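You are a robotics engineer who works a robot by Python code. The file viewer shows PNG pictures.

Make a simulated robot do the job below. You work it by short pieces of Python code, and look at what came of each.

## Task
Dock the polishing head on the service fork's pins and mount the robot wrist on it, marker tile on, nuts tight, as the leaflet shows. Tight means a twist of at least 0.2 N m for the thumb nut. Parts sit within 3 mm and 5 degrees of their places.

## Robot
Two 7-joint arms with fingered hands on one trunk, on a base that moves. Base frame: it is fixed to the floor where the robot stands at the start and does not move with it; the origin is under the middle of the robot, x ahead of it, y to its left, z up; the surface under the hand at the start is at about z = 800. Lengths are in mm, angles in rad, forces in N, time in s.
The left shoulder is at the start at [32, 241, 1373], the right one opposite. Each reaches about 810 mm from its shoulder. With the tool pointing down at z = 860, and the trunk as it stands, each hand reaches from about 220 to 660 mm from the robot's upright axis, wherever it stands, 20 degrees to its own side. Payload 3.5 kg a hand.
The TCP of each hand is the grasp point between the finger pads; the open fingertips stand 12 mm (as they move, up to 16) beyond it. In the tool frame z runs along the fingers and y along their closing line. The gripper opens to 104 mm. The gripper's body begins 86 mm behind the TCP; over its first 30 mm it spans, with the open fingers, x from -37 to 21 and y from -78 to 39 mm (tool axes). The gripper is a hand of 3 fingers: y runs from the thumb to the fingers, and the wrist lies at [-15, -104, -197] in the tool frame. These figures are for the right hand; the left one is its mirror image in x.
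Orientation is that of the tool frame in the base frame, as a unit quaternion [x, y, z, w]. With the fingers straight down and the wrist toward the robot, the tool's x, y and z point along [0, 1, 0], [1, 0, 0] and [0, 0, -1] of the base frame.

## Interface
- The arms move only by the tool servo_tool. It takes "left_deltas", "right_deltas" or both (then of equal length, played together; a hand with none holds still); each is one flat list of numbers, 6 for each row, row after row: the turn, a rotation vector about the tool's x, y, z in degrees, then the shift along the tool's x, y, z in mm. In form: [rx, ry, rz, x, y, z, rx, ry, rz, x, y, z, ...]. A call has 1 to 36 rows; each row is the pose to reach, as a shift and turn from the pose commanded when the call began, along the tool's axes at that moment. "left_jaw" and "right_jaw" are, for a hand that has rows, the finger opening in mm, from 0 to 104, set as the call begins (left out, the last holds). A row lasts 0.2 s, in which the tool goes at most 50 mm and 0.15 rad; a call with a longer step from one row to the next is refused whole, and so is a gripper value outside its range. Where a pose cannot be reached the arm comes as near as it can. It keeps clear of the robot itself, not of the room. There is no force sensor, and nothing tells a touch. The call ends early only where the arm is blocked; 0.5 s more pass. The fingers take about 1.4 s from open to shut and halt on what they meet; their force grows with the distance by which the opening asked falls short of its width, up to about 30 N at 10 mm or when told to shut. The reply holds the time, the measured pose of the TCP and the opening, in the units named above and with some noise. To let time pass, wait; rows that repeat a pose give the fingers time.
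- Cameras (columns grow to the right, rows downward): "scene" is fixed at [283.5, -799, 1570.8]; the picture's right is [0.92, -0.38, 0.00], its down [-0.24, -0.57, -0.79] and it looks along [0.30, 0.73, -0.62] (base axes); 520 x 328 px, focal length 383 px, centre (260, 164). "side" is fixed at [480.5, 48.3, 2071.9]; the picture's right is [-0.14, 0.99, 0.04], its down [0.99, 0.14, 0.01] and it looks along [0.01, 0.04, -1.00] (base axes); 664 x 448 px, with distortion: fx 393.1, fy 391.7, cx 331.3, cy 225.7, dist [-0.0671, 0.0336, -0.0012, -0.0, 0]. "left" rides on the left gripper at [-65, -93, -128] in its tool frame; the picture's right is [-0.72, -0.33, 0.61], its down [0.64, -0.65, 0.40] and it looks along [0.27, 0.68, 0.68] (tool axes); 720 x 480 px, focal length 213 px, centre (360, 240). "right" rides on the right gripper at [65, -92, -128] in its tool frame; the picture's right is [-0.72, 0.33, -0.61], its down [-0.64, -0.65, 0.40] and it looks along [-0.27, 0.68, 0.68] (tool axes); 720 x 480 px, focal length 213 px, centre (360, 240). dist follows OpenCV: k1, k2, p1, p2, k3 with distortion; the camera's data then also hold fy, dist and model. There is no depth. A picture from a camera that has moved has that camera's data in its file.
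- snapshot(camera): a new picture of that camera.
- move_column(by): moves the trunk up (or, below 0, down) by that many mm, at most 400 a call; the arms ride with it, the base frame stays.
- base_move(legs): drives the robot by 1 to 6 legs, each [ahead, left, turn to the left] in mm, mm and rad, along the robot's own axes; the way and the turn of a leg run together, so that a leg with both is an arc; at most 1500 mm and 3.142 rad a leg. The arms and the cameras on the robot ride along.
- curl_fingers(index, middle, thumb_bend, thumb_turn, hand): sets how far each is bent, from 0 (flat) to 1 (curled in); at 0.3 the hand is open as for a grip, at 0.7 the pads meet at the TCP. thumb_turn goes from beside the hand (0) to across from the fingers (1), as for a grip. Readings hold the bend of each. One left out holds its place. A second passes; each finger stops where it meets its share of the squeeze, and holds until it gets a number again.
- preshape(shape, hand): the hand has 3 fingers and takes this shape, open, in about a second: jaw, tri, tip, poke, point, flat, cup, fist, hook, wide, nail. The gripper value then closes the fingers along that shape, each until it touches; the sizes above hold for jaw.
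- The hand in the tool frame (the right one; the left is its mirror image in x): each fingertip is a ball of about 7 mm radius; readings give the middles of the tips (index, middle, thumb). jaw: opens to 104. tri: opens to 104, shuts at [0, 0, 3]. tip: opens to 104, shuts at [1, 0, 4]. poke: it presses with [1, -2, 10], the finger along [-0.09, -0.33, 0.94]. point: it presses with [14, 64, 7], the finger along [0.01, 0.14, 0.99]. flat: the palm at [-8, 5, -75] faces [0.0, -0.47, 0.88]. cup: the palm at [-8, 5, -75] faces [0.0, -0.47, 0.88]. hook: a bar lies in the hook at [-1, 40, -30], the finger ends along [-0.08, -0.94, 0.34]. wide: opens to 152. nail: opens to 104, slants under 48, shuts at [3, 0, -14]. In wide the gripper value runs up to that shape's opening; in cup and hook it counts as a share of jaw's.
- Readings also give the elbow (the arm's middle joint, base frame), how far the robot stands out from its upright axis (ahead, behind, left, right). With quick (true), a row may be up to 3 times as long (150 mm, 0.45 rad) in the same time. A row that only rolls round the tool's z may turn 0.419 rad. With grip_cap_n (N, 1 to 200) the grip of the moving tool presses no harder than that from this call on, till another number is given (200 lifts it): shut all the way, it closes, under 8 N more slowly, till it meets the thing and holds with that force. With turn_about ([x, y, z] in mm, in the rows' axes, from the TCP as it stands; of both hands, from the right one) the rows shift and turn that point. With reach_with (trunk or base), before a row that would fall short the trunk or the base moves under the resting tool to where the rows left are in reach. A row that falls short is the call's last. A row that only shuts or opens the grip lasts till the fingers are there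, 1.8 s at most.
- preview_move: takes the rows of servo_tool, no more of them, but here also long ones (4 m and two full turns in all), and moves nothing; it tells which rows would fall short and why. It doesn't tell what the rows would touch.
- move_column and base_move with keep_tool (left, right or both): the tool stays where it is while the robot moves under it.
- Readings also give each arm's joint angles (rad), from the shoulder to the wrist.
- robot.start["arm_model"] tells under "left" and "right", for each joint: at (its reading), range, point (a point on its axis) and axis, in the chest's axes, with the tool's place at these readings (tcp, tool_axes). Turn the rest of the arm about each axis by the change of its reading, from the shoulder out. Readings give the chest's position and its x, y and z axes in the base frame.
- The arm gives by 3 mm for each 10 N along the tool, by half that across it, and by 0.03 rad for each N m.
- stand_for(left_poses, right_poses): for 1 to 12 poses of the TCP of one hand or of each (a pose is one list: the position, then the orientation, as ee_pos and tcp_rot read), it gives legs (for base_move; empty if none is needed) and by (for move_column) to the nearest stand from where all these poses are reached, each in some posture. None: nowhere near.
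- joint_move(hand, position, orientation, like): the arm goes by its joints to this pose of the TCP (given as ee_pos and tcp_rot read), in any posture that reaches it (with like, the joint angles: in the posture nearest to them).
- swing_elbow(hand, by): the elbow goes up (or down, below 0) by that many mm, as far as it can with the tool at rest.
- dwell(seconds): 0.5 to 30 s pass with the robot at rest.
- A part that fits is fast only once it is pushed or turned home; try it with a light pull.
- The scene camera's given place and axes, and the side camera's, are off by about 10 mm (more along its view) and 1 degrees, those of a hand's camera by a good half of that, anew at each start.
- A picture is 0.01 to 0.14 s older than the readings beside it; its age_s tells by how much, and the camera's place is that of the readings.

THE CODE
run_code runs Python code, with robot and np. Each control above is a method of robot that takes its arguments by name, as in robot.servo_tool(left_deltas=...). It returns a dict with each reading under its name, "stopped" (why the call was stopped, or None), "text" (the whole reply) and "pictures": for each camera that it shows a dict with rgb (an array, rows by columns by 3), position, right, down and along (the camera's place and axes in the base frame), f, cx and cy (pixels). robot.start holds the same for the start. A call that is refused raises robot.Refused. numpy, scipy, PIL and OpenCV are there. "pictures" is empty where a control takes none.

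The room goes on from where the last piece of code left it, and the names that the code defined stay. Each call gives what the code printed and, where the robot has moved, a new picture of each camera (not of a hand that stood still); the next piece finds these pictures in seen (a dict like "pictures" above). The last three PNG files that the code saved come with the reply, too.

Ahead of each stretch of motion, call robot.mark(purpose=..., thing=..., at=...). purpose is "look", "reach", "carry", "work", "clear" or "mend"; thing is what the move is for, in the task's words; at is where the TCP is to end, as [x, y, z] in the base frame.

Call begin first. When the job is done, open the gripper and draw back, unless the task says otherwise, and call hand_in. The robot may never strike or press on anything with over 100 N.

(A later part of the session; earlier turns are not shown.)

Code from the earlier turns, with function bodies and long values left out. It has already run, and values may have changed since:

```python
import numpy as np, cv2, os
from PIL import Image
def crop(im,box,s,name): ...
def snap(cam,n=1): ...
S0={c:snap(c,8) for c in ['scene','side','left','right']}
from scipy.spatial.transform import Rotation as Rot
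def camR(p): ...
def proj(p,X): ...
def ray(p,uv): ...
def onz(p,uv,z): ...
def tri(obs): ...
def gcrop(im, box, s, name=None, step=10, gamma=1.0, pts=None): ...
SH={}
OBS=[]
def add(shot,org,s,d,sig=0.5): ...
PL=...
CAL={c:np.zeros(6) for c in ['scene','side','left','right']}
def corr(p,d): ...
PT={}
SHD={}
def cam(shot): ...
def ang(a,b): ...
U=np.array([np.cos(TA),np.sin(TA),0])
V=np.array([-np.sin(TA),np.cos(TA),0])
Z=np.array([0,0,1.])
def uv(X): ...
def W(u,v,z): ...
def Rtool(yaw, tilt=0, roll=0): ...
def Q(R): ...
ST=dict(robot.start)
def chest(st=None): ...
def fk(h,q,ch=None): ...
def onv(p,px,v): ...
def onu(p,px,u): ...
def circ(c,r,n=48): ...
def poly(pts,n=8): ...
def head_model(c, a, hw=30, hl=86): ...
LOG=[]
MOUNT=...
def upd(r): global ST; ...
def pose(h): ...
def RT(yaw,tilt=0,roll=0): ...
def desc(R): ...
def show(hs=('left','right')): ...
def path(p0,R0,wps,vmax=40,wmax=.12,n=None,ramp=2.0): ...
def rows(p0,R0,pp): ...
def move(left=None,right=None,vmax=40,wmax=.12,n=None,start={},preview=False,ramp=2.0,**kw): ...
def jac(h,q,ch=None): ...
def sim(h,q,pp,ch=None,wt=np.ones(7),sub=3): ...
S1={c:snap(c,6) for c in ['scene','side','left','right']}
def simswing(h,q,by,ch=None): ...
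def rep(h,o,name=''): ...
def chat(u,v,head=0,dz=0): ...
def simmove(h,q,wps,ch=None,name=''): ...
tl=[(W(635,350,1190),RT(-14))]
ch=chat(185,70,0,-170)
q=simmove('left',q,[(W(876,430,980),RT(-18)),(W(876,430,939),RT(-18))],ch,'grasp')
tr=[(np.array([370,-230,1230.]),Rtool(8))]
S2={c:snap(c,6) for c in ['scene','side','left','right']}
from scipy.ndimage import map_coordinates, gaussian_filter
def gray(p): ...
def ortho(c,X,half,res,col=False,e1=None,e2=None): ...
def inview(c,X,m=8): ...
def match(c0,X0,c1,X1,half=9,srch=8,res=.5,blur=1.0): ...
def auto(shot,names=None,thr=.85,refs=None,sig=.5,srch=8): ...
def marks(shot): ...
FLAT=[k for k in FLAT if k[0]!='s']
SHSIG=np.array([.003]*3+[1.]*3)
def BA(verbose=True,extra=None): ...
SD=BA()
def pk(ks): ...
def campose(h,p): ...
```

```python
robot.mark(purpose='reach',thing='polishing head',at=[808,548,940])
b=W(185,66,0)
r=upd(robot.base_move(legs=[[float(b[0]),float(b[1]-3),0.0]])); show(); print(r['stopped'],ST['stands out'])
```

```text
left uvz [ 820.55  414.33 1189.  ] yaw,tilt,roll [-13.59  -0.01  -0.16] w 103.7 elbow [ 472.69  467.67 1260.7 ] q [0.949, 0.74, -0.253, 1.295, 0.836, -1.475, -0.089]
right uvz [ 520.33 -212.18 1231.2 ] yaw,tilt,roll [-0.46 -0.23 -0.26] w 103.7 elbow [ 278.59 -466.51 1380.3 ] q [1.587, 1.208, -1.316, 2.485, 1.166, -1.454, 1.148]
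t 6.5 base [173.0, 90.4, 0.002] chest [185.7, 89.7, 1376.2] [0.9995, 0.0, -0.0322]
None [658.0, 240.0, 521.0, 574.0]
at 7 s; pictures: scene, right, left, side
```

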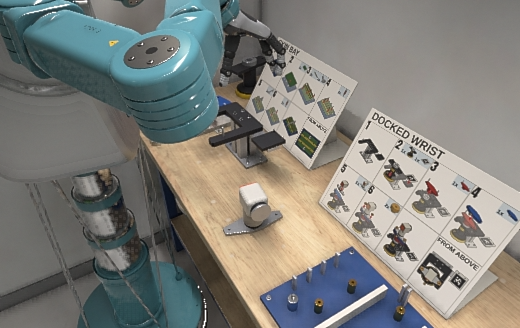

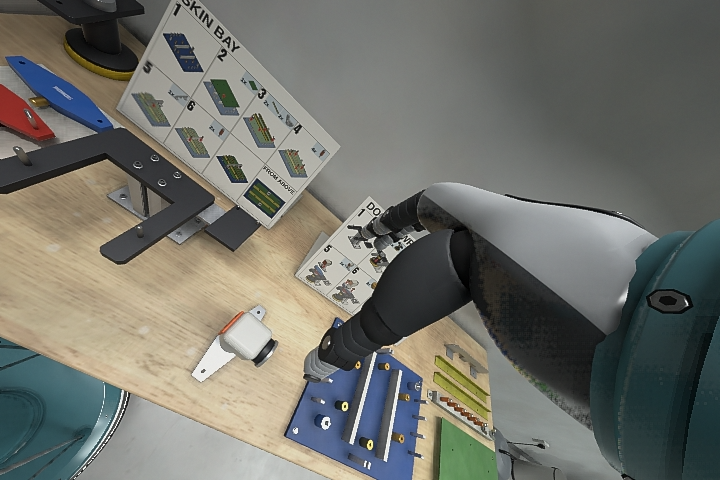

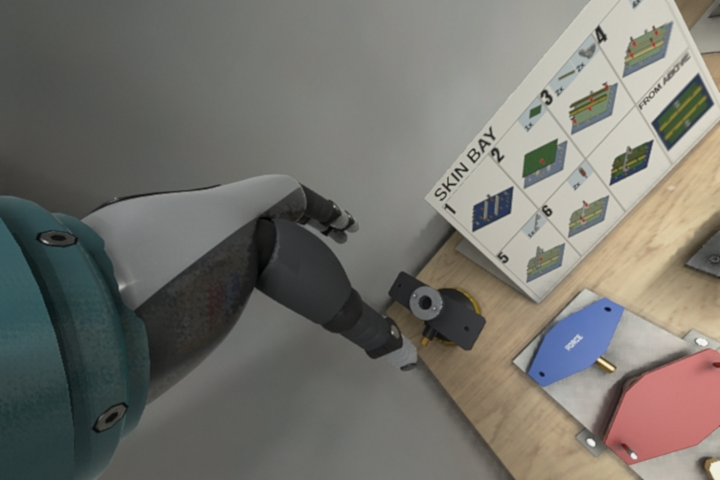

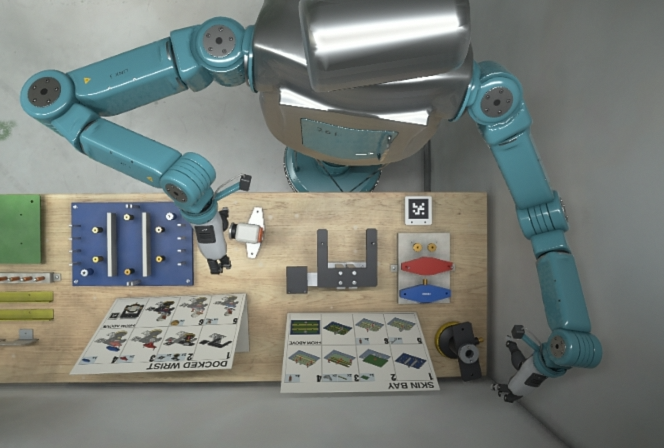

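```python
NS=[3]
def shots(cs=('left','right'),n=6):
    i=NS[0]; NS[0]+=1; S={}
    for c in cs:
        S[c]=snap(c,n); SH[c+str(i)]=(c,S[c])
    print('shots',i); return S
S3=shots()
r=upd(robot.move_column(by=-170)); show()
S4=shots()
for s in ['left3','right3','left4','right4']: auto(s)
gcrop(S3['left']['rgb'],(380,250,720,480),4,'a.png',step=20,pts=marks('left3'),gamma=.8)
gcrop(S4['left']['rgb'],(300,150,640,430),4,'b.png',step=20,pts=marks('left4'),gamma=.7)
```

```text
shots 3
left uvz [ 820.34  414.97 1020.6 ] yaw,tilt,roll [-13.59  -0.01  -0.16] w 103.7 elbow [ 483.46  482.51 1078.1 ] q [0.911, 0.801, -0.168, 1.477, 0.873, -1.525, -0.03]
right uvz [ 534.4  -214.86 1036.2 ] yaw,tilt,roll [-0.2   4.04  0.28] w 103.7 elbow [ 316.55 -462.25 1162.6 ] q [1.269, 1.155, -0.941, 2.51, 1.136, -1.597, 1.1]
t 9.3 base [173.3, 90.6, 0.002] chest [220.0, 90.2, 1209.3] [0.9921, 0.0, -0.1252]
shots 4
left3 {'trFR': ([-1.3, -2.7], 0.93), 'blR': ([-0.2, -0.1], 0.99), 'blL': ([0.2, 0.0], 0.99), 'hN': ([0.4, -0.6], 0.98), 'hF': ([0.2, -0.6], 0.97)}
right3 {'blR': ([-1.4, -2.8], 0.99), 'blL': ([-2.0, -3.9], 0.99), 'wN': ([-0.7, -0.9], 0.98), 'wF': ([-0.0, -2.4], 0.98), 'd1': ([-0.9, -2.0], 0.99), 'd2': ([-1.0, -1.6], 0.99), 'd3': ([-0.5, -0.7], 1.0), 'd4': ([-1.9, -1.8], 0.96), 'd5': ([-0.6, -0.4], 0.99)}
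left4 {'trFR': ([-1.1, -3.0], 0.99), 'blR': ([-0.1, 0.1], 1.0), 'blL': ([0.3, -0.1], 1.0), 'hN': ([-0.2, -0.8], 0.98), 'hF': ([-0.3, -0.8], 0.94)}
right4 {'trS': ([-1.0, -2.0], 0.91), 'wN': ([-0.7, 0.1], 0.97), 'd3': ([-0.2, 0.3], 0.99), 'd4': ([-2.4, 0.6], 0.97), 'd5': ([-0.4, 1.0], 0.97)}
at 9 s; pictures: scene, right, left, side, a.png, b.png
```

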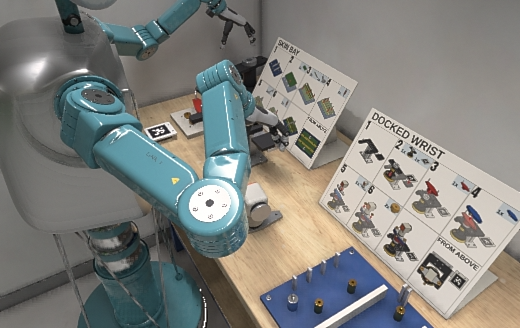

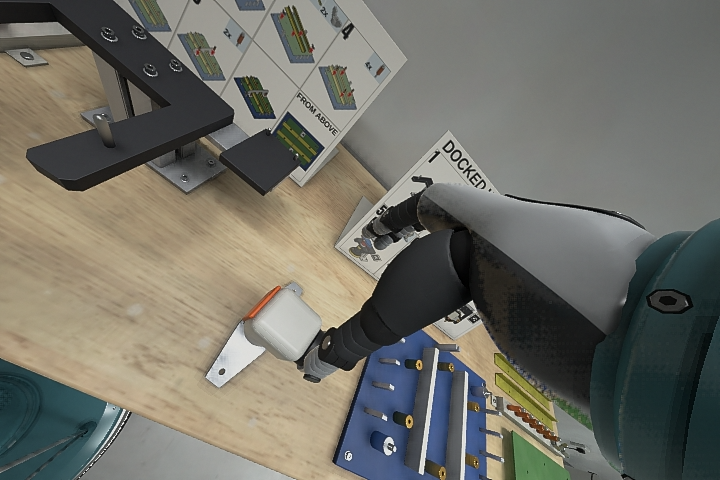

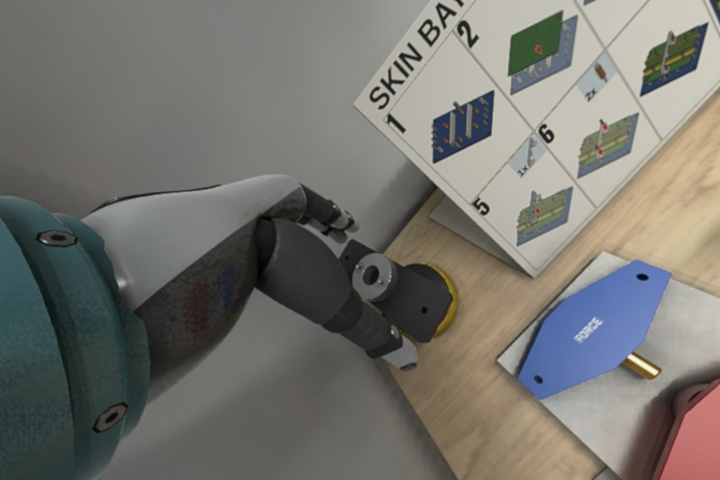

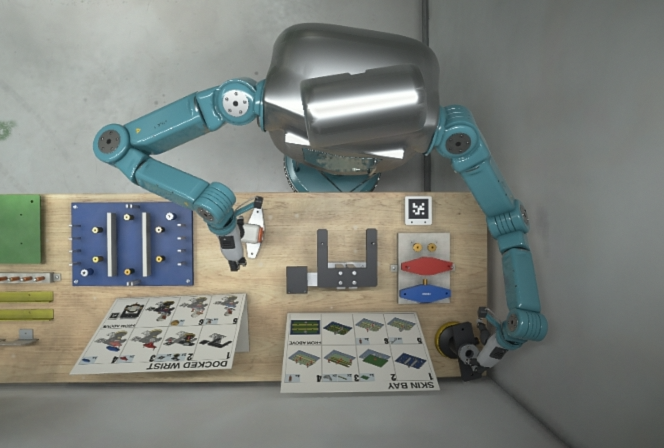

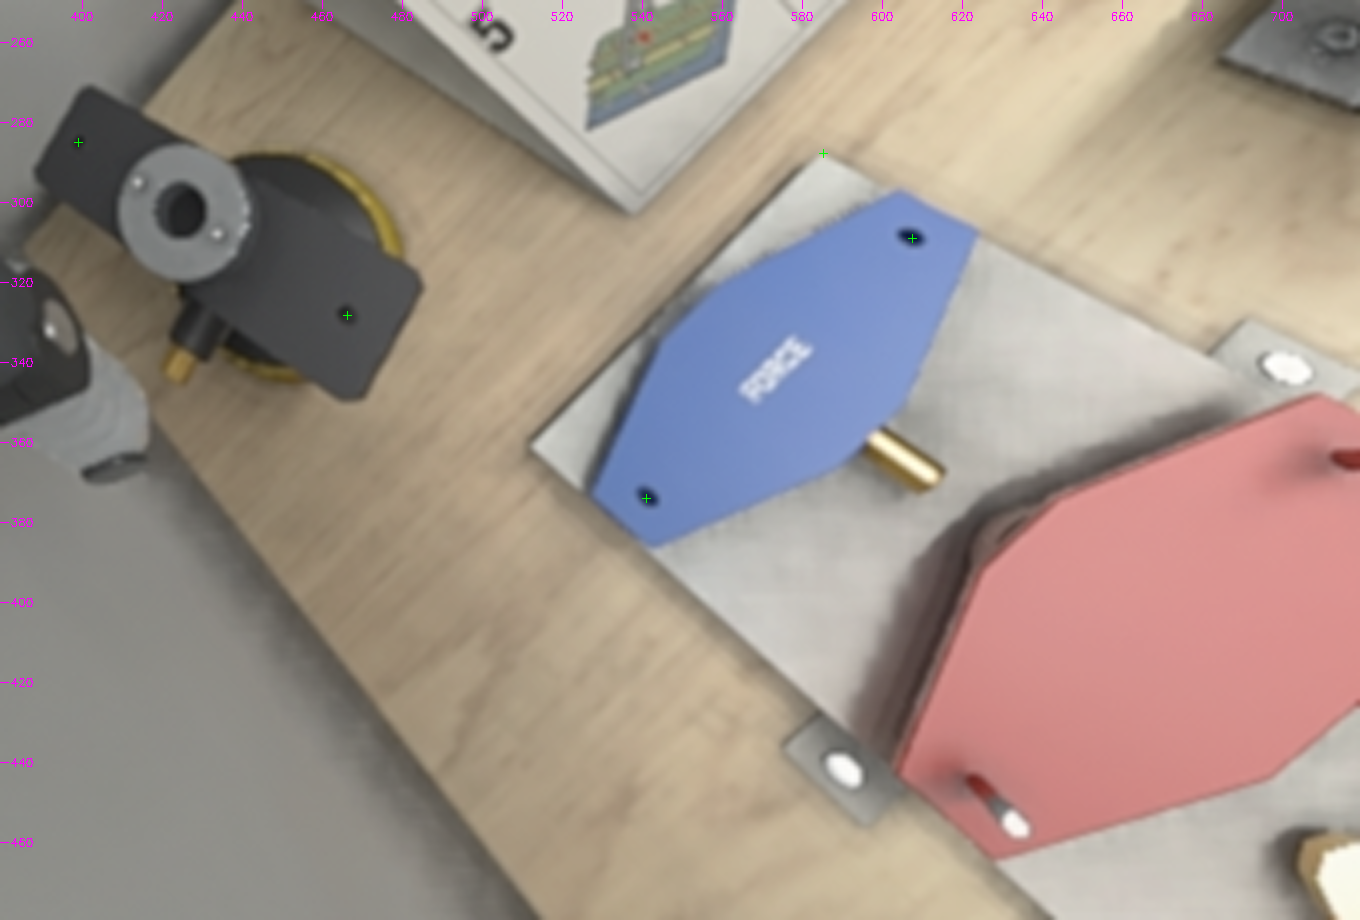

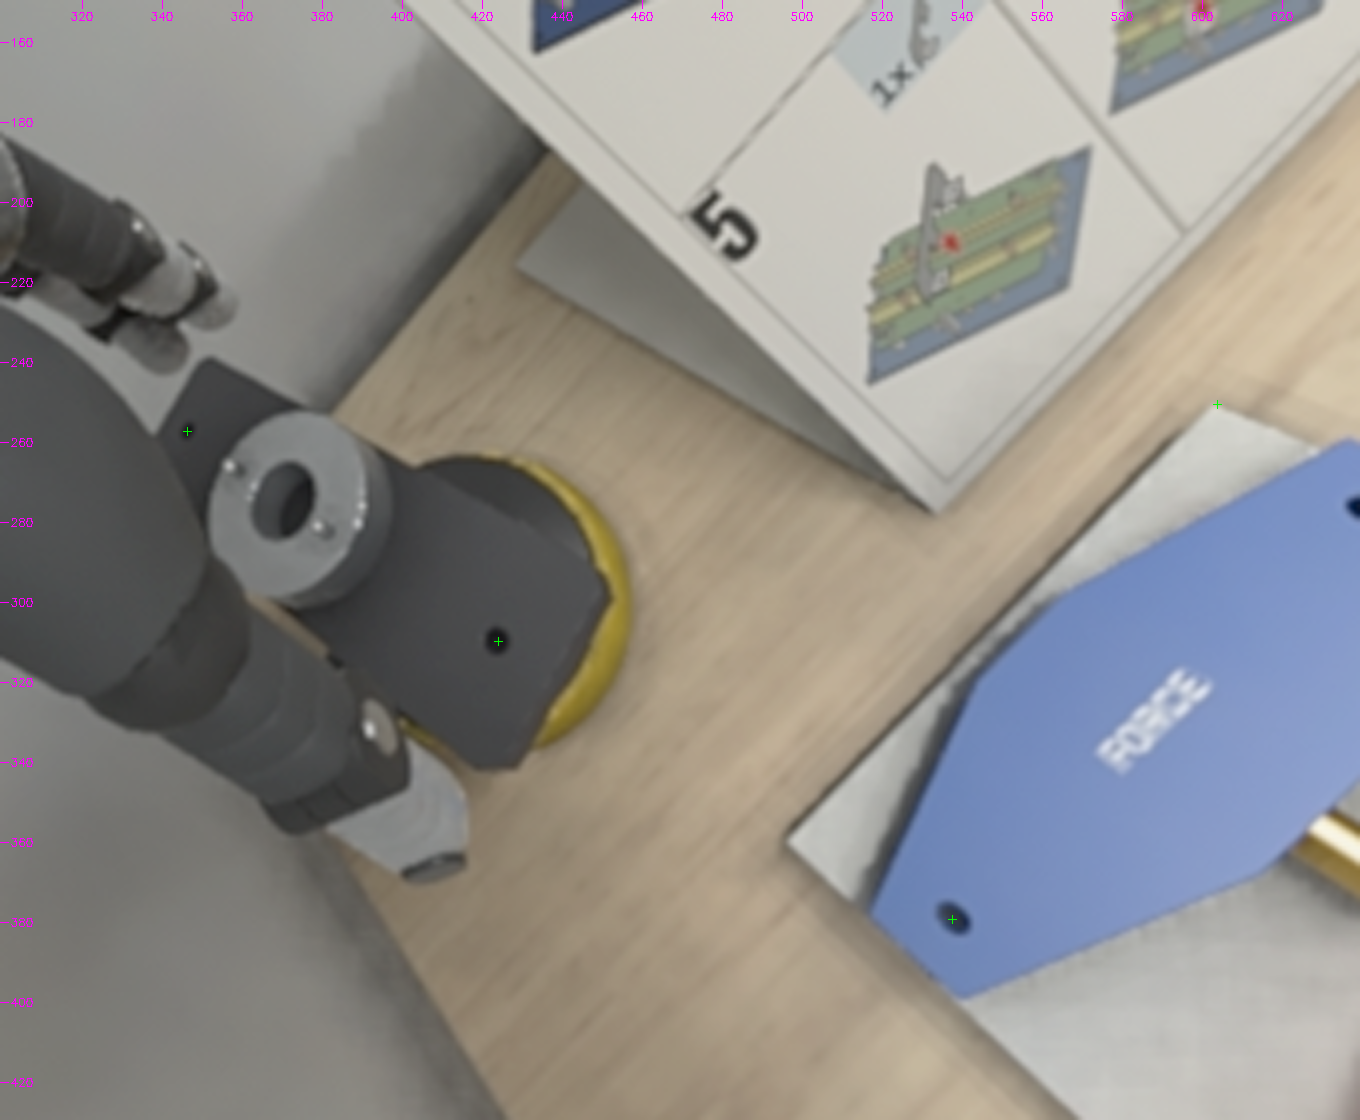

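```python
add('left3',(380,250),4,dict(hC=(181,210),hpF=(138,183),hpN=(218,234),trFL=(530,446),trFR=(823,152),rbL=(976,784),trS=(1287,368)))
add('left4',(300,150),4,dict(hC=(283,501),hpF=(231,466),hpN=(319,527),trFL=(787,841)))
OBS[:]=[o for o in OBS if not(o[0]=='right0' and o[1] in('trFR',))]
SD=BA(); pk('hN hF hC pbL pbR ptL d1 blL blR')
def toolcam(h,S):
    # camera in the tool frame, calibrated
    p=dict(S); p['position']=MOUNT[h][0]; p['right'],p['down'],p['along']=MOUNT[h][1]
    return corr(p,CAL[h])
def sph(c,X,r=7,n=24):
    d=X-c['position']; d/=np.linalg.norm(d); a=np.cross(d,[1,0,0]); a/=np.linalg.norm(a); b=np.cross(d,a)
    t=np.linspace(0,2*np.pi,n,endpoint=False); return proj(c,X+r*(np.outer(np.cos(t),a)+np.outer(np.sin(t),b)))
for h,nm,box in(('left','a.png',(300,190,440,390)),('right','b.png',(280,190,420,400))):
    c=toolcam(h,S3[h]); gcrop(S2[h]['rgb'],box,7,nm,pts=np.concatenate([sph(c,np.array(t)) for t in ST[h+'_fingertips']]),gamma=.7)
```

```text
cost 71.09162911158474 n 273
scene [-0.6   0.26  0.3 ] [ 0.33 -0.7   3.28] sd [0.16 0.18 0.19] [3.74 3.79 4.61]
side [ 0.22 -0.37  0.26] [4.2  2.76 1.66] sd [0.17 0.16 0.14] [3.6  3.54 3.5 ]
left [-0.77 -0.01 -0.14] [-0.78  2.27  0.71] sd [0.15 0.16 0.14] [2.75 2.75 2.72]
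right [ 0.13  0.18 -0.13] [2.46 1.17 0.37] sd [0.15 0.16 0.15] [2.59 2.52 2.6 ]
   left2 [-0.01  0.03 -0.07] [-0.03 -0.63  0.13]
   right2 [-0.02  0.04 -0.04] [-0.52  0.04 -0.16]
   left3 [-0.02 -0.03  0.01] [0.08 0.06 0.11]
   right3 [ 0.08 -0.04  0.07] [ 0.13 -0.13 -0.13]
   left4 [-0.04 -0.03 -0.  ] [-0.1   0.09 -0.03]
   right4 [ 0.04  0.03 -0.03] [ 0.43  0.04 -0.35]
 big scene0 rbL [0.56 1.35]
hN [804.34 415.6  930.31] [3.02 3.   3.13]
hF [944.   446.09 930.31] [3.31 3.18 3.15]
hC [873.86 430.75 946.91] [3.16 3.1  3.25]
pbL [542.77 140.74 952.57] [2.64 2.66 2.88]
pbR [543.52  -1.77 952.42] [2.6  2.63 2.88]
ptL [542.62 140.71 982.37] [2.62 2.64 2.85]
d1 [499.89 108.93 802.07] [2.75 2.74 3.03]
blL [711.97 396.84 841.07] [3.02 2.99 3.05]
blR [712.13 261.38 841.12] [2.91 2.84 3.04]
at 9 s; pictures: a.png, b.png
```

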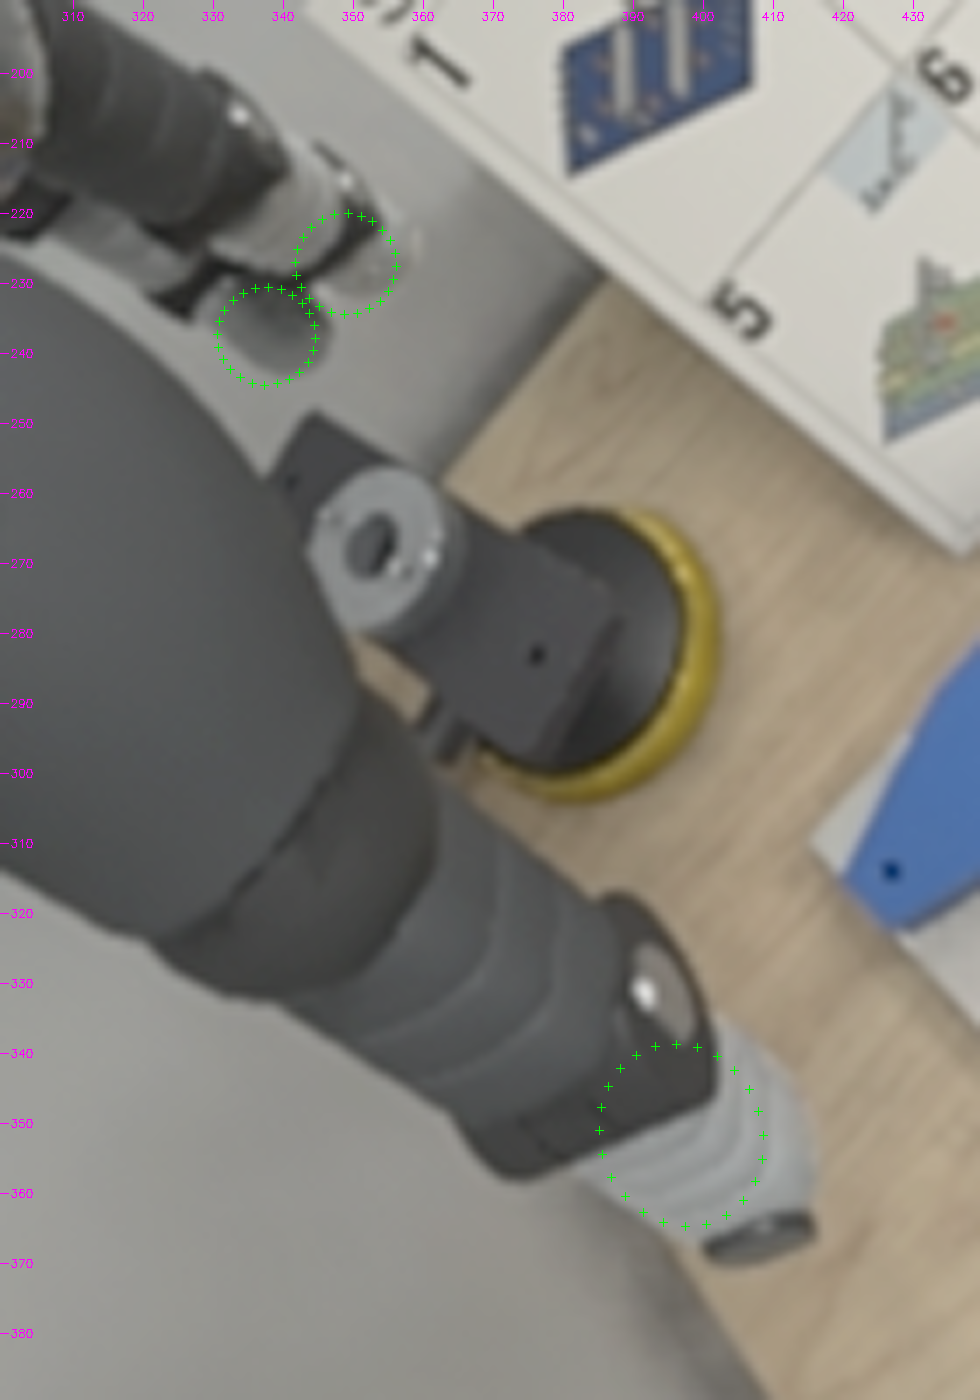

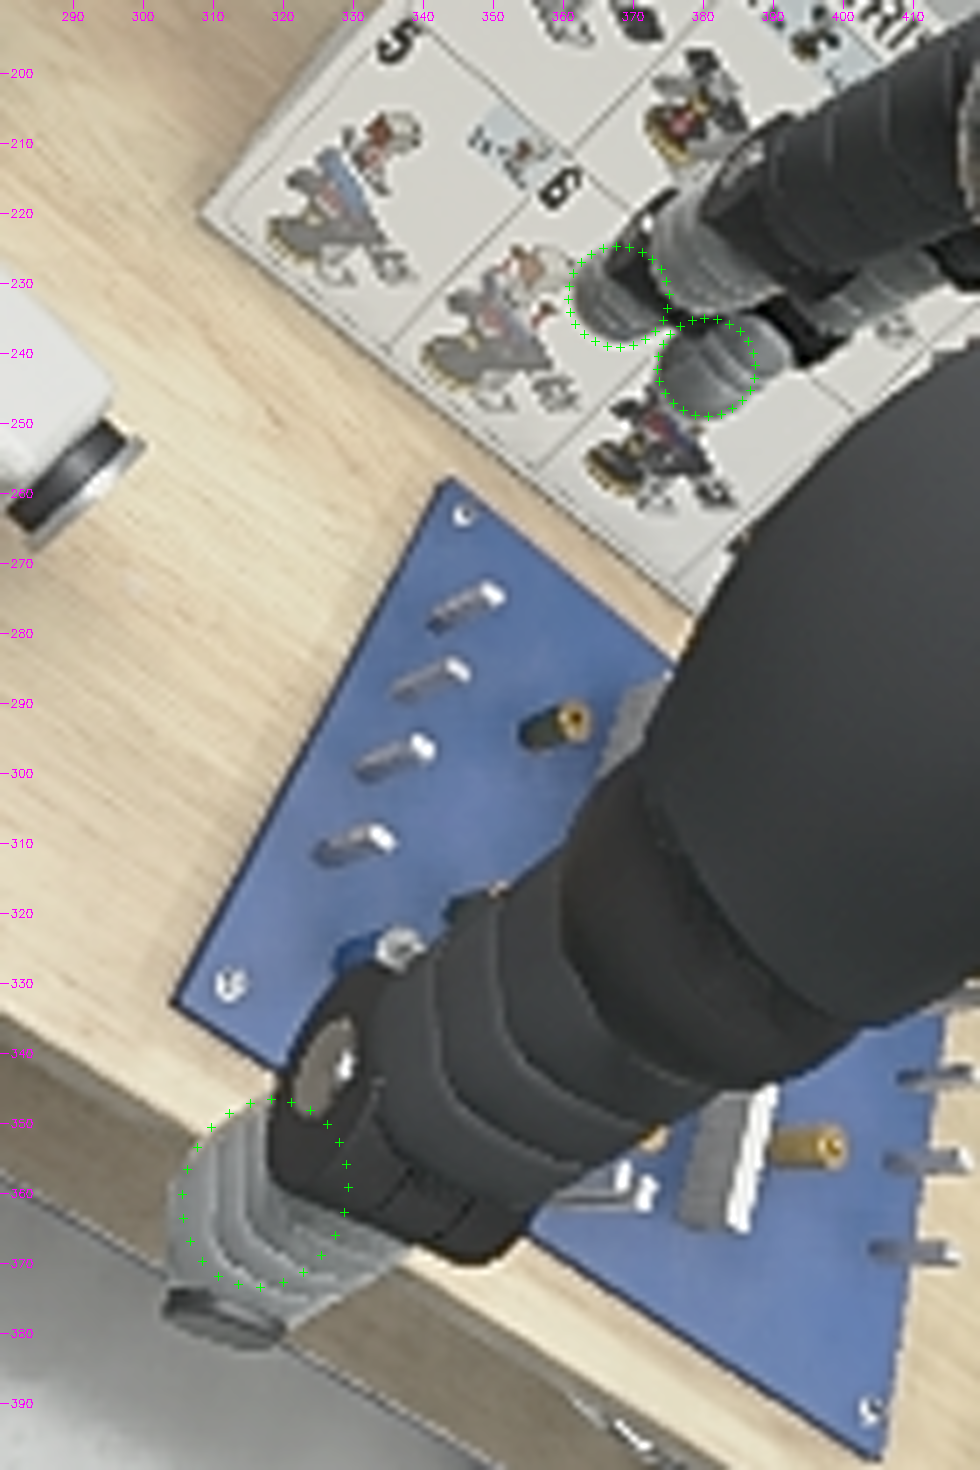

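```python
def tcam(h,d):
    p={'position':MOUNT[h][0],'f':212.7,'cx':360.,'cy':240.}; p['right'],p['down'],p['along']=MOUNT[h][1]; return corr(p,d)
TIPS={'left':(np.array([[-5.5,58.3,3.3],[10.9,59.4,4.1]]),np.array([[352.0,226.0],[339.8,236.6]])),
      'right':(np.array([[6.2,57.5,2.9],[-11.2,60.0,3.6]]),np.array([[368.2,231.6],[380.6,242.3]]))}
MIR=[((311.5,377.8),(407.9,366.4),135),((325.9,342.1),(394.5,331.2),115)]
def extra(P_,C_):
    r=[]
    for h in TIPS: r.append(((proj(tcam(h,C_[h]),TIPS[h][0])-TIPS[h][1])/.8).ravel())
    a=tcam('right',C_['right']); b=tcam('left',C_['left'])
    for ur,ul,d in MIR:
        X=(a['position']+ray(a,ur)*d)*[-1,1,1]; r.append((proj(b,X)-ul)/1.2)
    return np.concatenate(r)
SD=BA(extra=extra); print(extra(PT,CAL)); pk('hN hF hC pbL pbR ptL d1 blL blR')
```

```text
cost 72.98529522913981 n 273
scene [-0.55  0.24  0.34] [-0.36 -0.79  2.65] sd [0.15 0.16 0.17] [3.36 3.3  3.73]
side [ 0.21 -0.29  0.28] [ 4.3   2.2  -0.85] sd [0.16 0.15 0.1 ] [3.   3.28 1.89]
left [-0.76 -0.05 -0.09] [-3.1   3.51 -0.46] sd [0.14 0.14 0.11] [0.62 0.64 2.03]
right [ 0.14  0.12 -0.06] [ 2.21  0.78 -0.77] sd [0.14 0.14 0.11] [0.64 0.68 2.02]
   left2 [-0.02  0.05 -0.07] [ 0.21 -0.72  0.21]
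   right2 [-0.01  0.04 -0.05] [-0.52  0.05 -0.2 ]
   left3 [-0.   -0.03 -0.  ] [ 0.08 -0.06  0.13]
   right3 [ 0.09 -0.04  0.07] [ 0.17 -0.17 -0.14]
   left4 [-0.03 -0.04 -0.  ] [0.03 0.05 0.26]
   right4 [ 0.05  0.02 -0.03] [ 0.27 -0.09 -0.3 ]
 big scene0 rbL [0.55 1.34]
[-0.73 -0.    0.33 -0.38  0.02  0.9   0.16 -0.01  0.17  0.4  -0.29  0.04]
hN [804.59 418.02 931.28] [2.04 1.01 2.09]
hF [944.61 448.57 931.3 ] [2.43 1.31 2.1 ]
hC [874.3  433.19 947.88] [2.27 1.21 2.24]
pbL [542.48 142.64 953.13] [1.68 0.62 1.87]
pbR [543.17  -0.15 952.97] [1.76 0.75 1.87]
ptL [542.33 142.57 982.98] [1.66 0.6  1.83]
d1 [499.5  110.96 802.38] [1.74 0.74 2.13]
blL [712.04 399.36 841.79] [1.95 0.98 2.09]
blR [712.13 263.59 841.82] [1.94 0.82 2.07]
at 9 s; pictures: none, as the robot has not moved
```

```python
def best(h,S=None):
    # fuse the three pose readings
    pe,Re=pose(h); pf,Rf=fk(h,ST[h+'_joint angles'])[:2]; ps=[pe,pf]; Rs=[Re,Rf]
    p=robot.snapshot(camera=h)['pictures'][h]; pc,Rc=campose(h,p); ps+=[pc,pc]; Rs+=[Rc]
    return np.mean(ps,0),Rot.from_matrix(np.array(Rs)).mean().as_matrix()
def go(h,wps,check=True,**kw):
    s=best(h)
    if check: rep(h,sim(h,ST[h+'_joint angles'],path(*s,wps)),'sim')
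    r=move(**{h:wps},start={h:s},**kw); show([h]); return r
HC=(PT['hN']+PT['hF'])/2
Rg=RT(-20)
g=HC-Rg[:,0]*1.2; 
simmove('left',ST['left_joint angles'],[(g+Z*45,Rg),(g+Z*17,Rg)],None,'grasp')
robot.mark(purpose='reach',thing='polishing head',at=(g+Z*17).tolist())
r=go('left',[(g+Z*62-U*15,RT(-19)),(g+Z*42,Rg)],left_jaw=78,vmax=25)
print(ST['left_fingertips'],ST['left_bend'])
S5=shots(['left']); auto('left5')
gcrop(S5['left']['rgb'],(290,170,520,400),5,'a.png',step=20,pts=marks('left5'),gamma=.6)
```

```text
grasp elbow vmax 478 zmin 1079 end elbow [ 511.  451. 1081.] wrist vmax 482 q [ 1.03  0.69 -0.24  1.01  0.89 -1.29 -0.4 ] margin [1.89 1.09 2.32 0.97 1.97 0.5  2.6 ]
sim elbow vmax 479 zmin 1079 end elbow [ 515.  452. 1091.] wrist vmax 482 q [ 1.07  0.7  -0.25  1.03  0.89 -1.34 -0.38] margin [1.9  1.1  2.32 0.99 1.96 0.5  2.62]
left uvz [873.91 430.46 970.6 ] yaw,tilt,roll [-19.86  -0.07   0.09] w 79.2 elbow [ 515.21  449.07 1090.  ] q [1.063, 0.696, -0.244, 1.033, 0.883, -1.335, -0.372]
t 10.8 base [173.4, 90.6, 0.002] chest [219.9, 90.1, 1209.2] [0.9921, 0.0, -0.1251]
[[-5.7, 46.1, 3.5], [11.4, 46.1, 4.1], [0.2, -47.4, 3.1]] [0.4, 0.4, 0.39, 0.99]
shots 5
left5 {'trFR': ([0.8, -2.1], 0.86), 'blL': ([0.8, -1.8], 0.99)}
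at 11 s; pictures: scene, left, side, a.png
```

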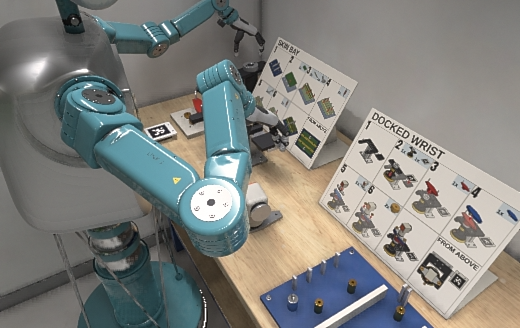

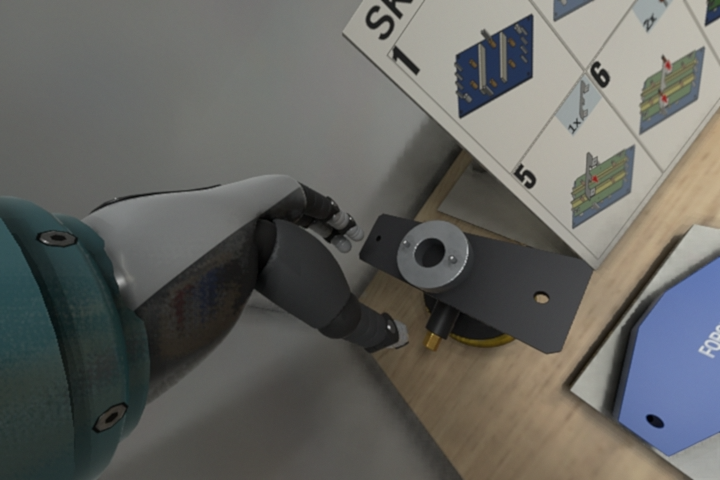

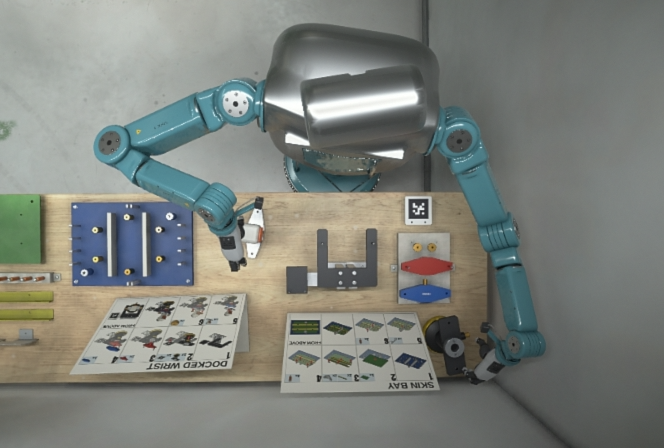

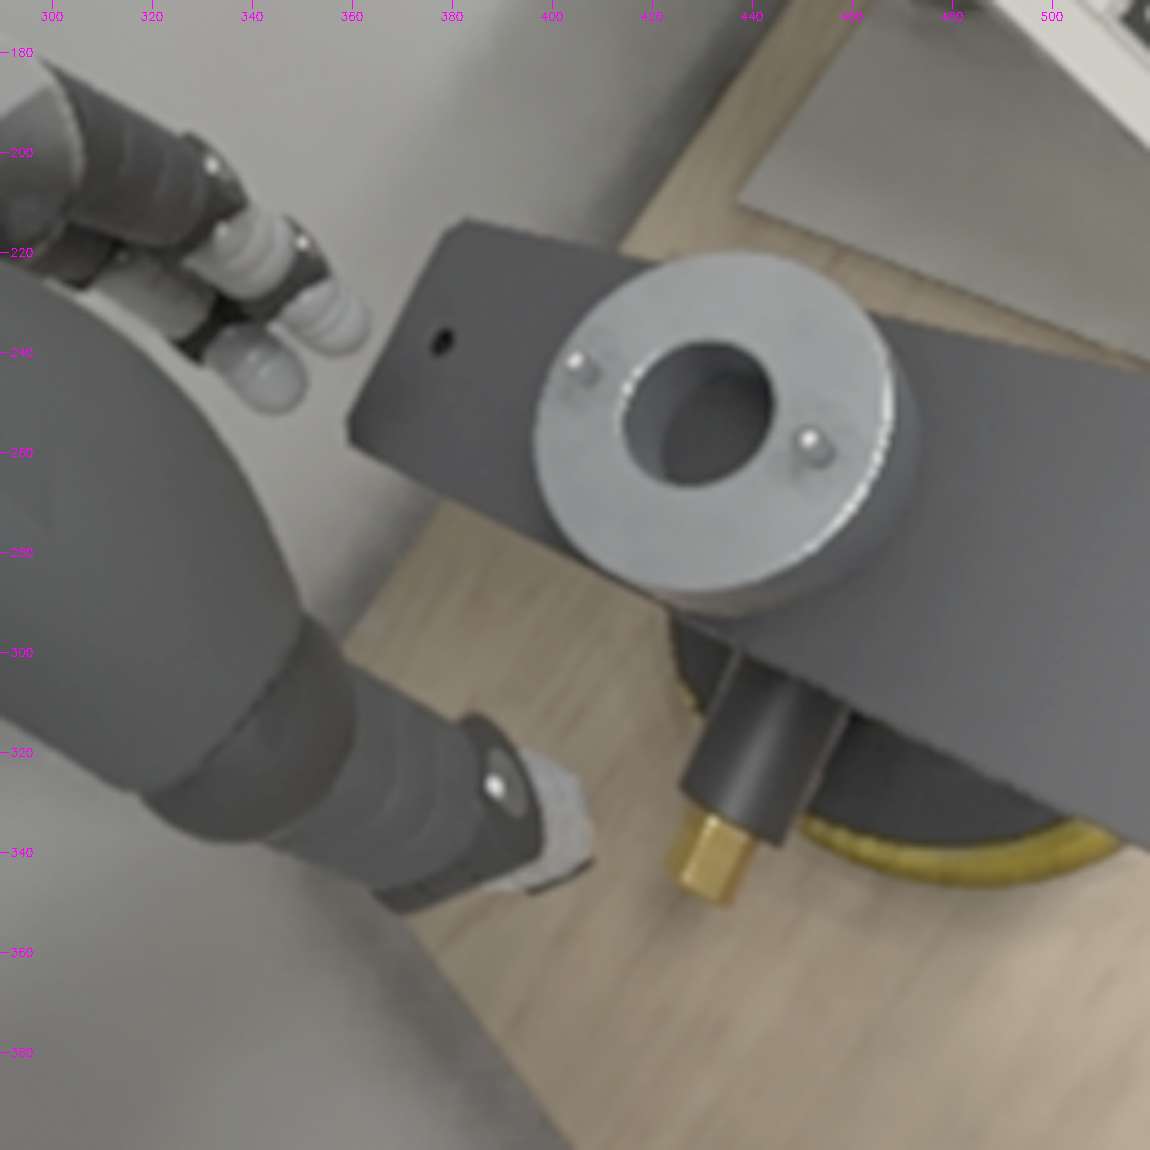

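```python
S5.update({c:snap(c,6) for c in('side','scene')})
a=gcrop(S5['side']['rgb'],(400,295,500,395),9,gamma=.6); b=gcrop(S0['side']['rgb'],(400,295,500,395),9,gamma=.6)
Image.fromarray(np.hstack([b,a])).save('a.png')
gcrop(S5['left']['rgb'],(350,200,610,370),6,'b.png',step=20,gamma=.6)
d=np.abs(S5['side']['rgb'].astype(int)-S0['side']['rgb']).max(2); Image.fromarray(cv2.resize(np.clip(d*4,0,255).astype(np.uint8)[170:400,180:520],None,fx=4,fy=4)).save('c.png')
```

```text
at 11 s; pictures: a.png, b.png, c.png
```

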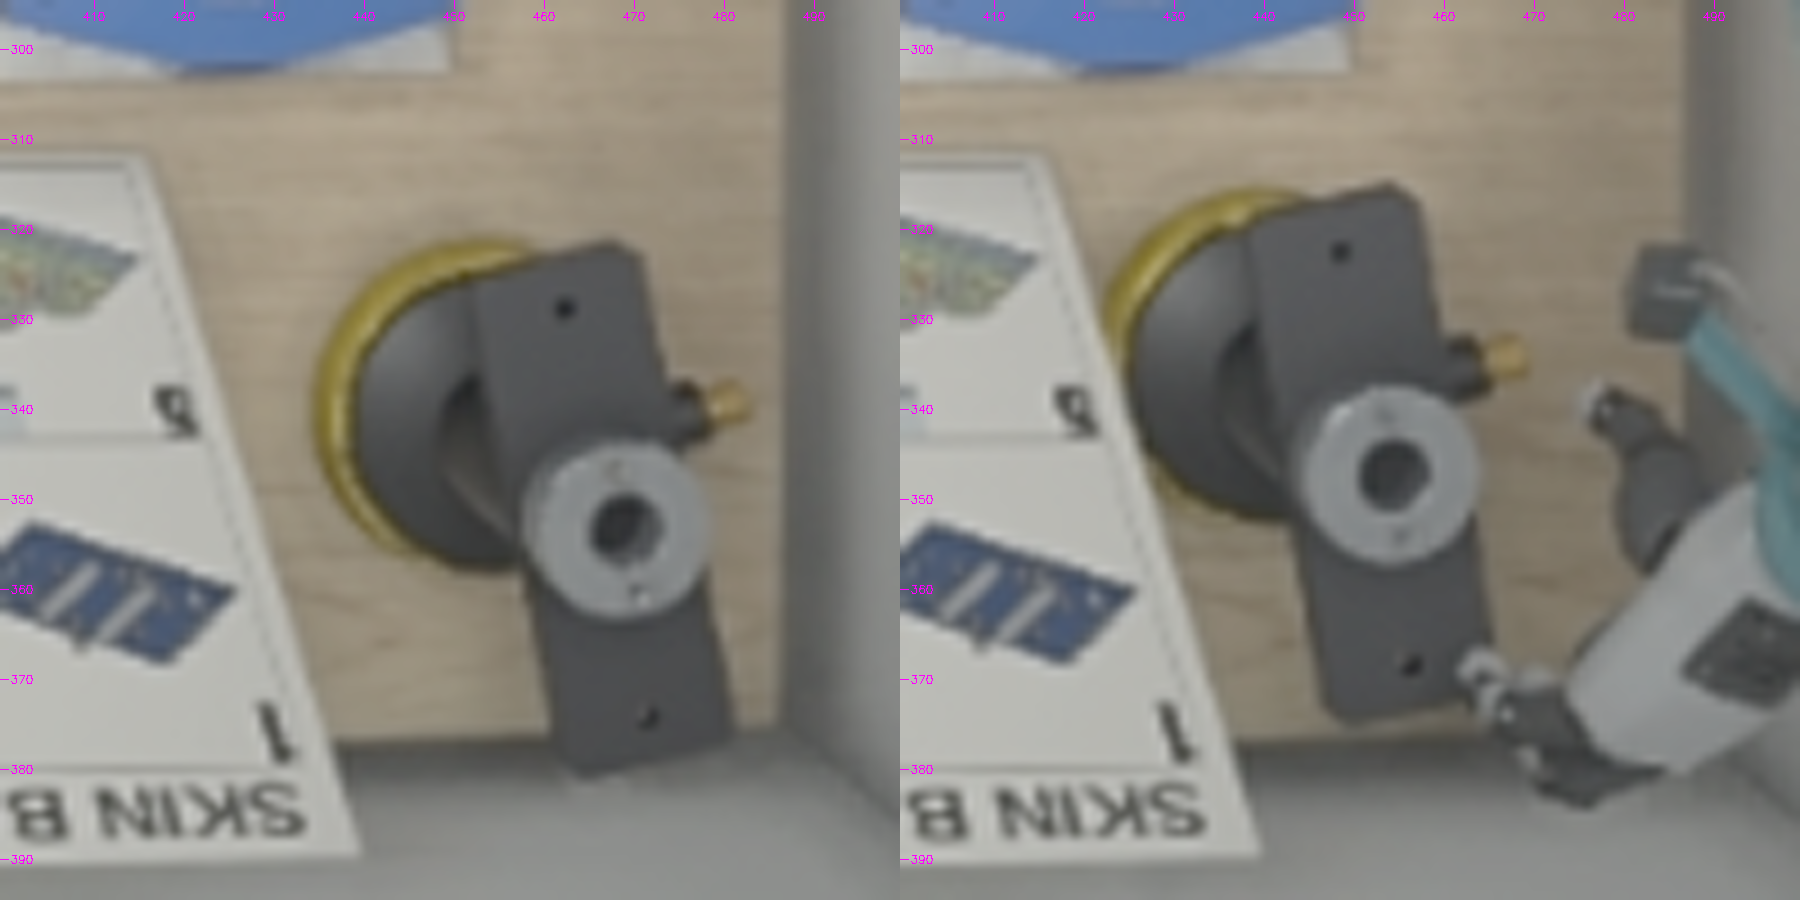

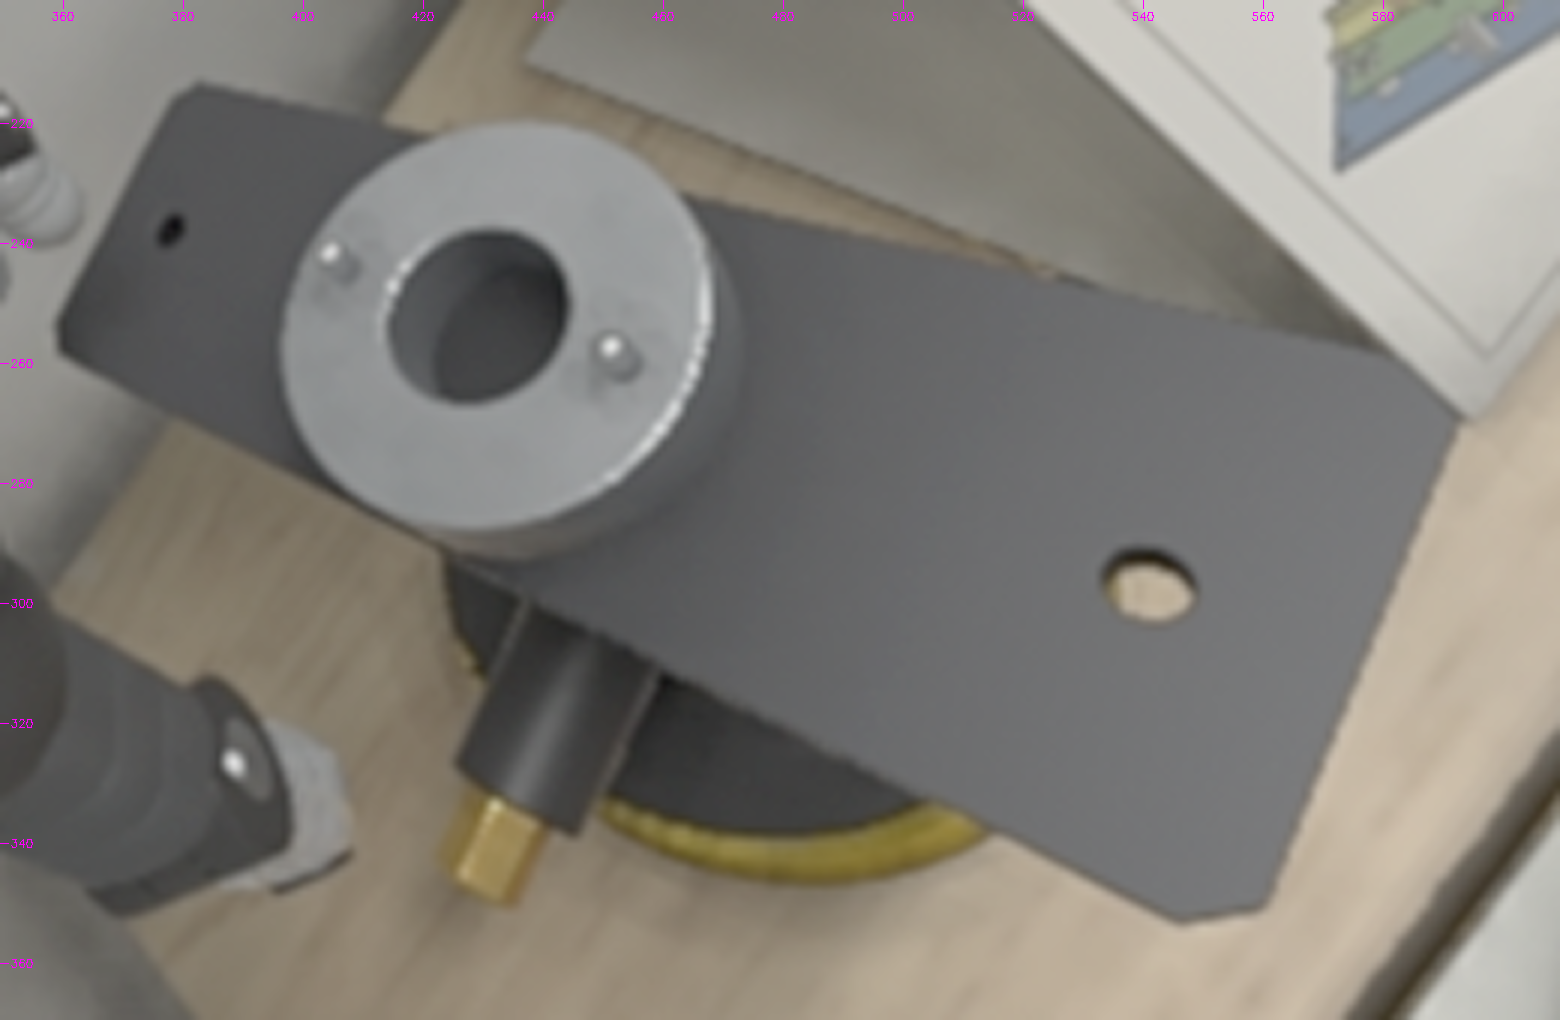

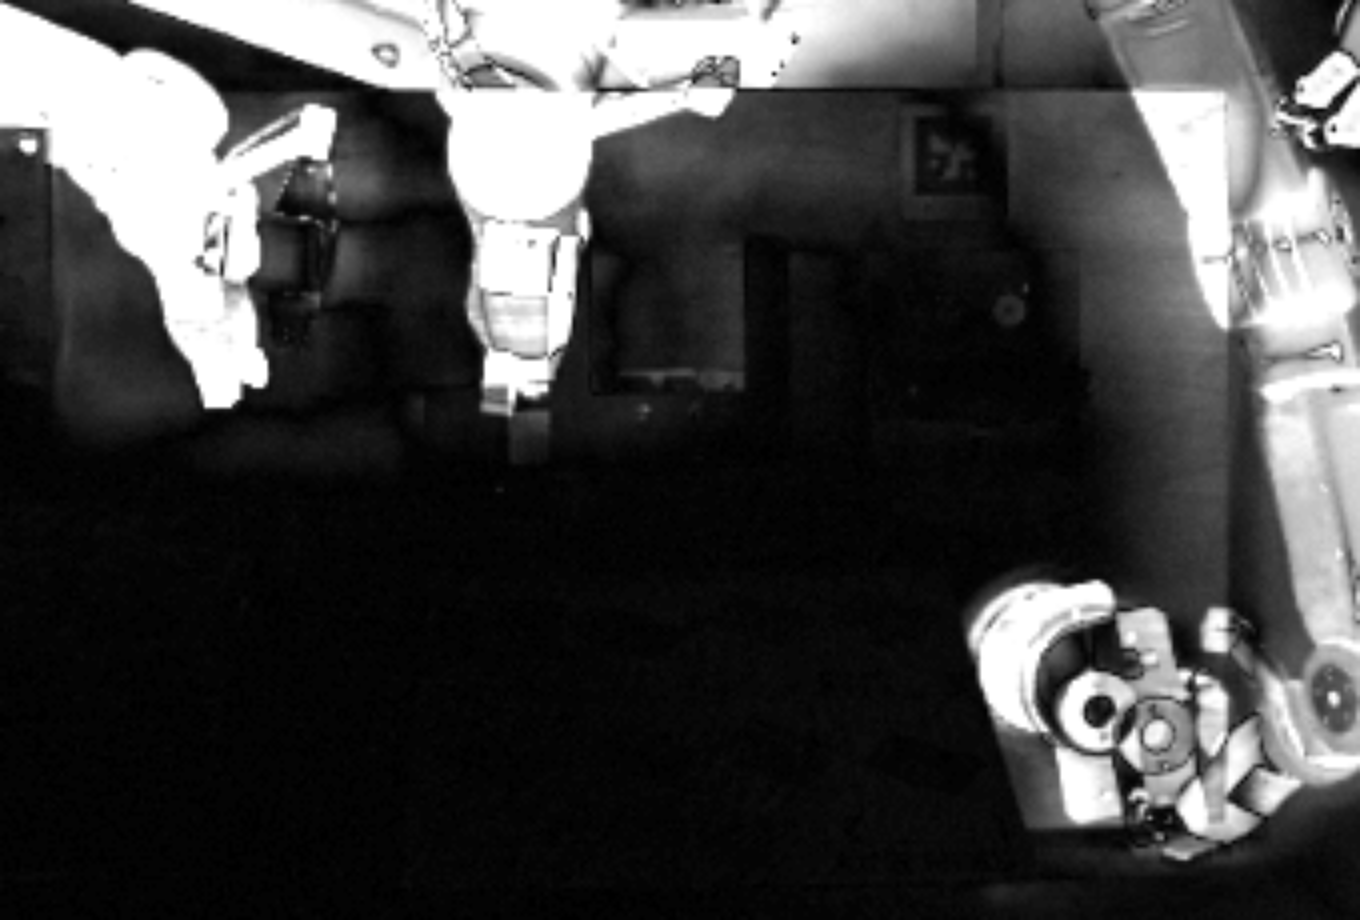

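```python
def px(org,s,X,Y): return np.array([org[0]+X/s-.5,org[1]+Y/s-.5])
add('side0',(400,295),9,dict(hN2=(1341-900,251),hF2=(1413-900,666),hC2=(1394-900,474)),.3)
add('left5',(350,200),6,dict(hN2=(1150,586),hF2=(172,231),hC2=(479,316)))
FLAT=[k for k in FLAT if k not in('hN','hF')]
PL[13]=['hN','hF','hN2','hF2']; PL.append(['hC','hC2'])
OBS[:]=[o for o in OBS if not(o[0]=='left5' and o[1]=='trFR')]
add('left5',(0,0),1,dict(trFL=(570.5,389.5)),1.0)
SD=BA(extra=extra); pk('hN2 hF2 hC2 hN hF hC pbL pbR'); print(ang('hN2','hF2'))
c5=cam('left5'); HC=(PT['hN2']+PT['hF2'])/2; print(uv(HC),uv(best('left')[0]))
a=np.radians(ang('hN2','hF2')[0])
M=np.concatenate([head_model(HC,a,29,86)[:32],circ(HC+Z*16.5,29),circ(HC+Z*16.5,12,16),circ(HC,29),circ(PT['hN2'],3.5,12),circ(PT['hN2']-Z*11,3.5,12)])
gcrop(S5['left']['rgb'],(350,200,610,370),6,'b.png',step=20,gamma=.6,pts=proj(c5,M))
```

```text
cost 77.34137434268008 n 281
scene [-0.59  0.26  0.4 ] [-0.74 -1.14  2.41] sd [0.15 0.16 0.17] [3.33 3.27 3.67]
side [ 0.28 -0.3   0.33] [ 4.35  3.29 -0.79] sd [0.15 0.15 0.09] [2.99 3.22 1.83]
left [-0.76  0.02 -0.08] [-3.32  3.54 -0.33] sd [0.13 0.14 0.11] [0.61 0.63 2.01]
right [ 0.05  0.11 -0.07] [ 2.33  0.57 -0.76] sd [0.14 0.14 0.1 ] [0.64 0.67 1.99]
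   right2 [-0.01  0.03 -0.05] [-0.48  0.05 -0.31]
   left3 [ 0.04 -0.02 -0.01] [ 0.3  -0.15  0.35]
   right3 [ 0.08 -0.03  0.07] [ 0.17 -0.15 -0.14]
   left4 [ 0.01 -0.   -0.02] [ 0.42 -0.05  0.59]
   right4 [ 0.03  0.01 -0.04] [ 0.3   0.07 -0.38]
   left5 [-0.12 -0.06  0.03] [-1.05  0.56 -0.74]
 big scene0 rbL [0.55 1.35]
hN2 [784.37 376.14 930.53] [1.82 0.82 1.92]
hF2 [924.84 400.75 930.55] [2.26 1.07 1.92]
hC2 [854.2  388.18 947.29] [2.07 0.9  2.06]
hN [804.79 417.6  930.55] [1.88 0.89 1.91]
hF [944.8  447.94 930.55] [2.21 1.14 1.92]
hC [874.45 432.64 947.28] [2.08 1.06 2.05]
pbL [542.32 142.3  952.97] [1.61 0.6  1.78]
pbR [542.9   -0.51 952.82] [1.69 0.72 1.79]
(np.float64(17.936384465708443), np.float64(142.60952212802633))
[854.61 388.45 930.54] [874.34 430.25 971.33]
at 11 s; pictures: b.png
```

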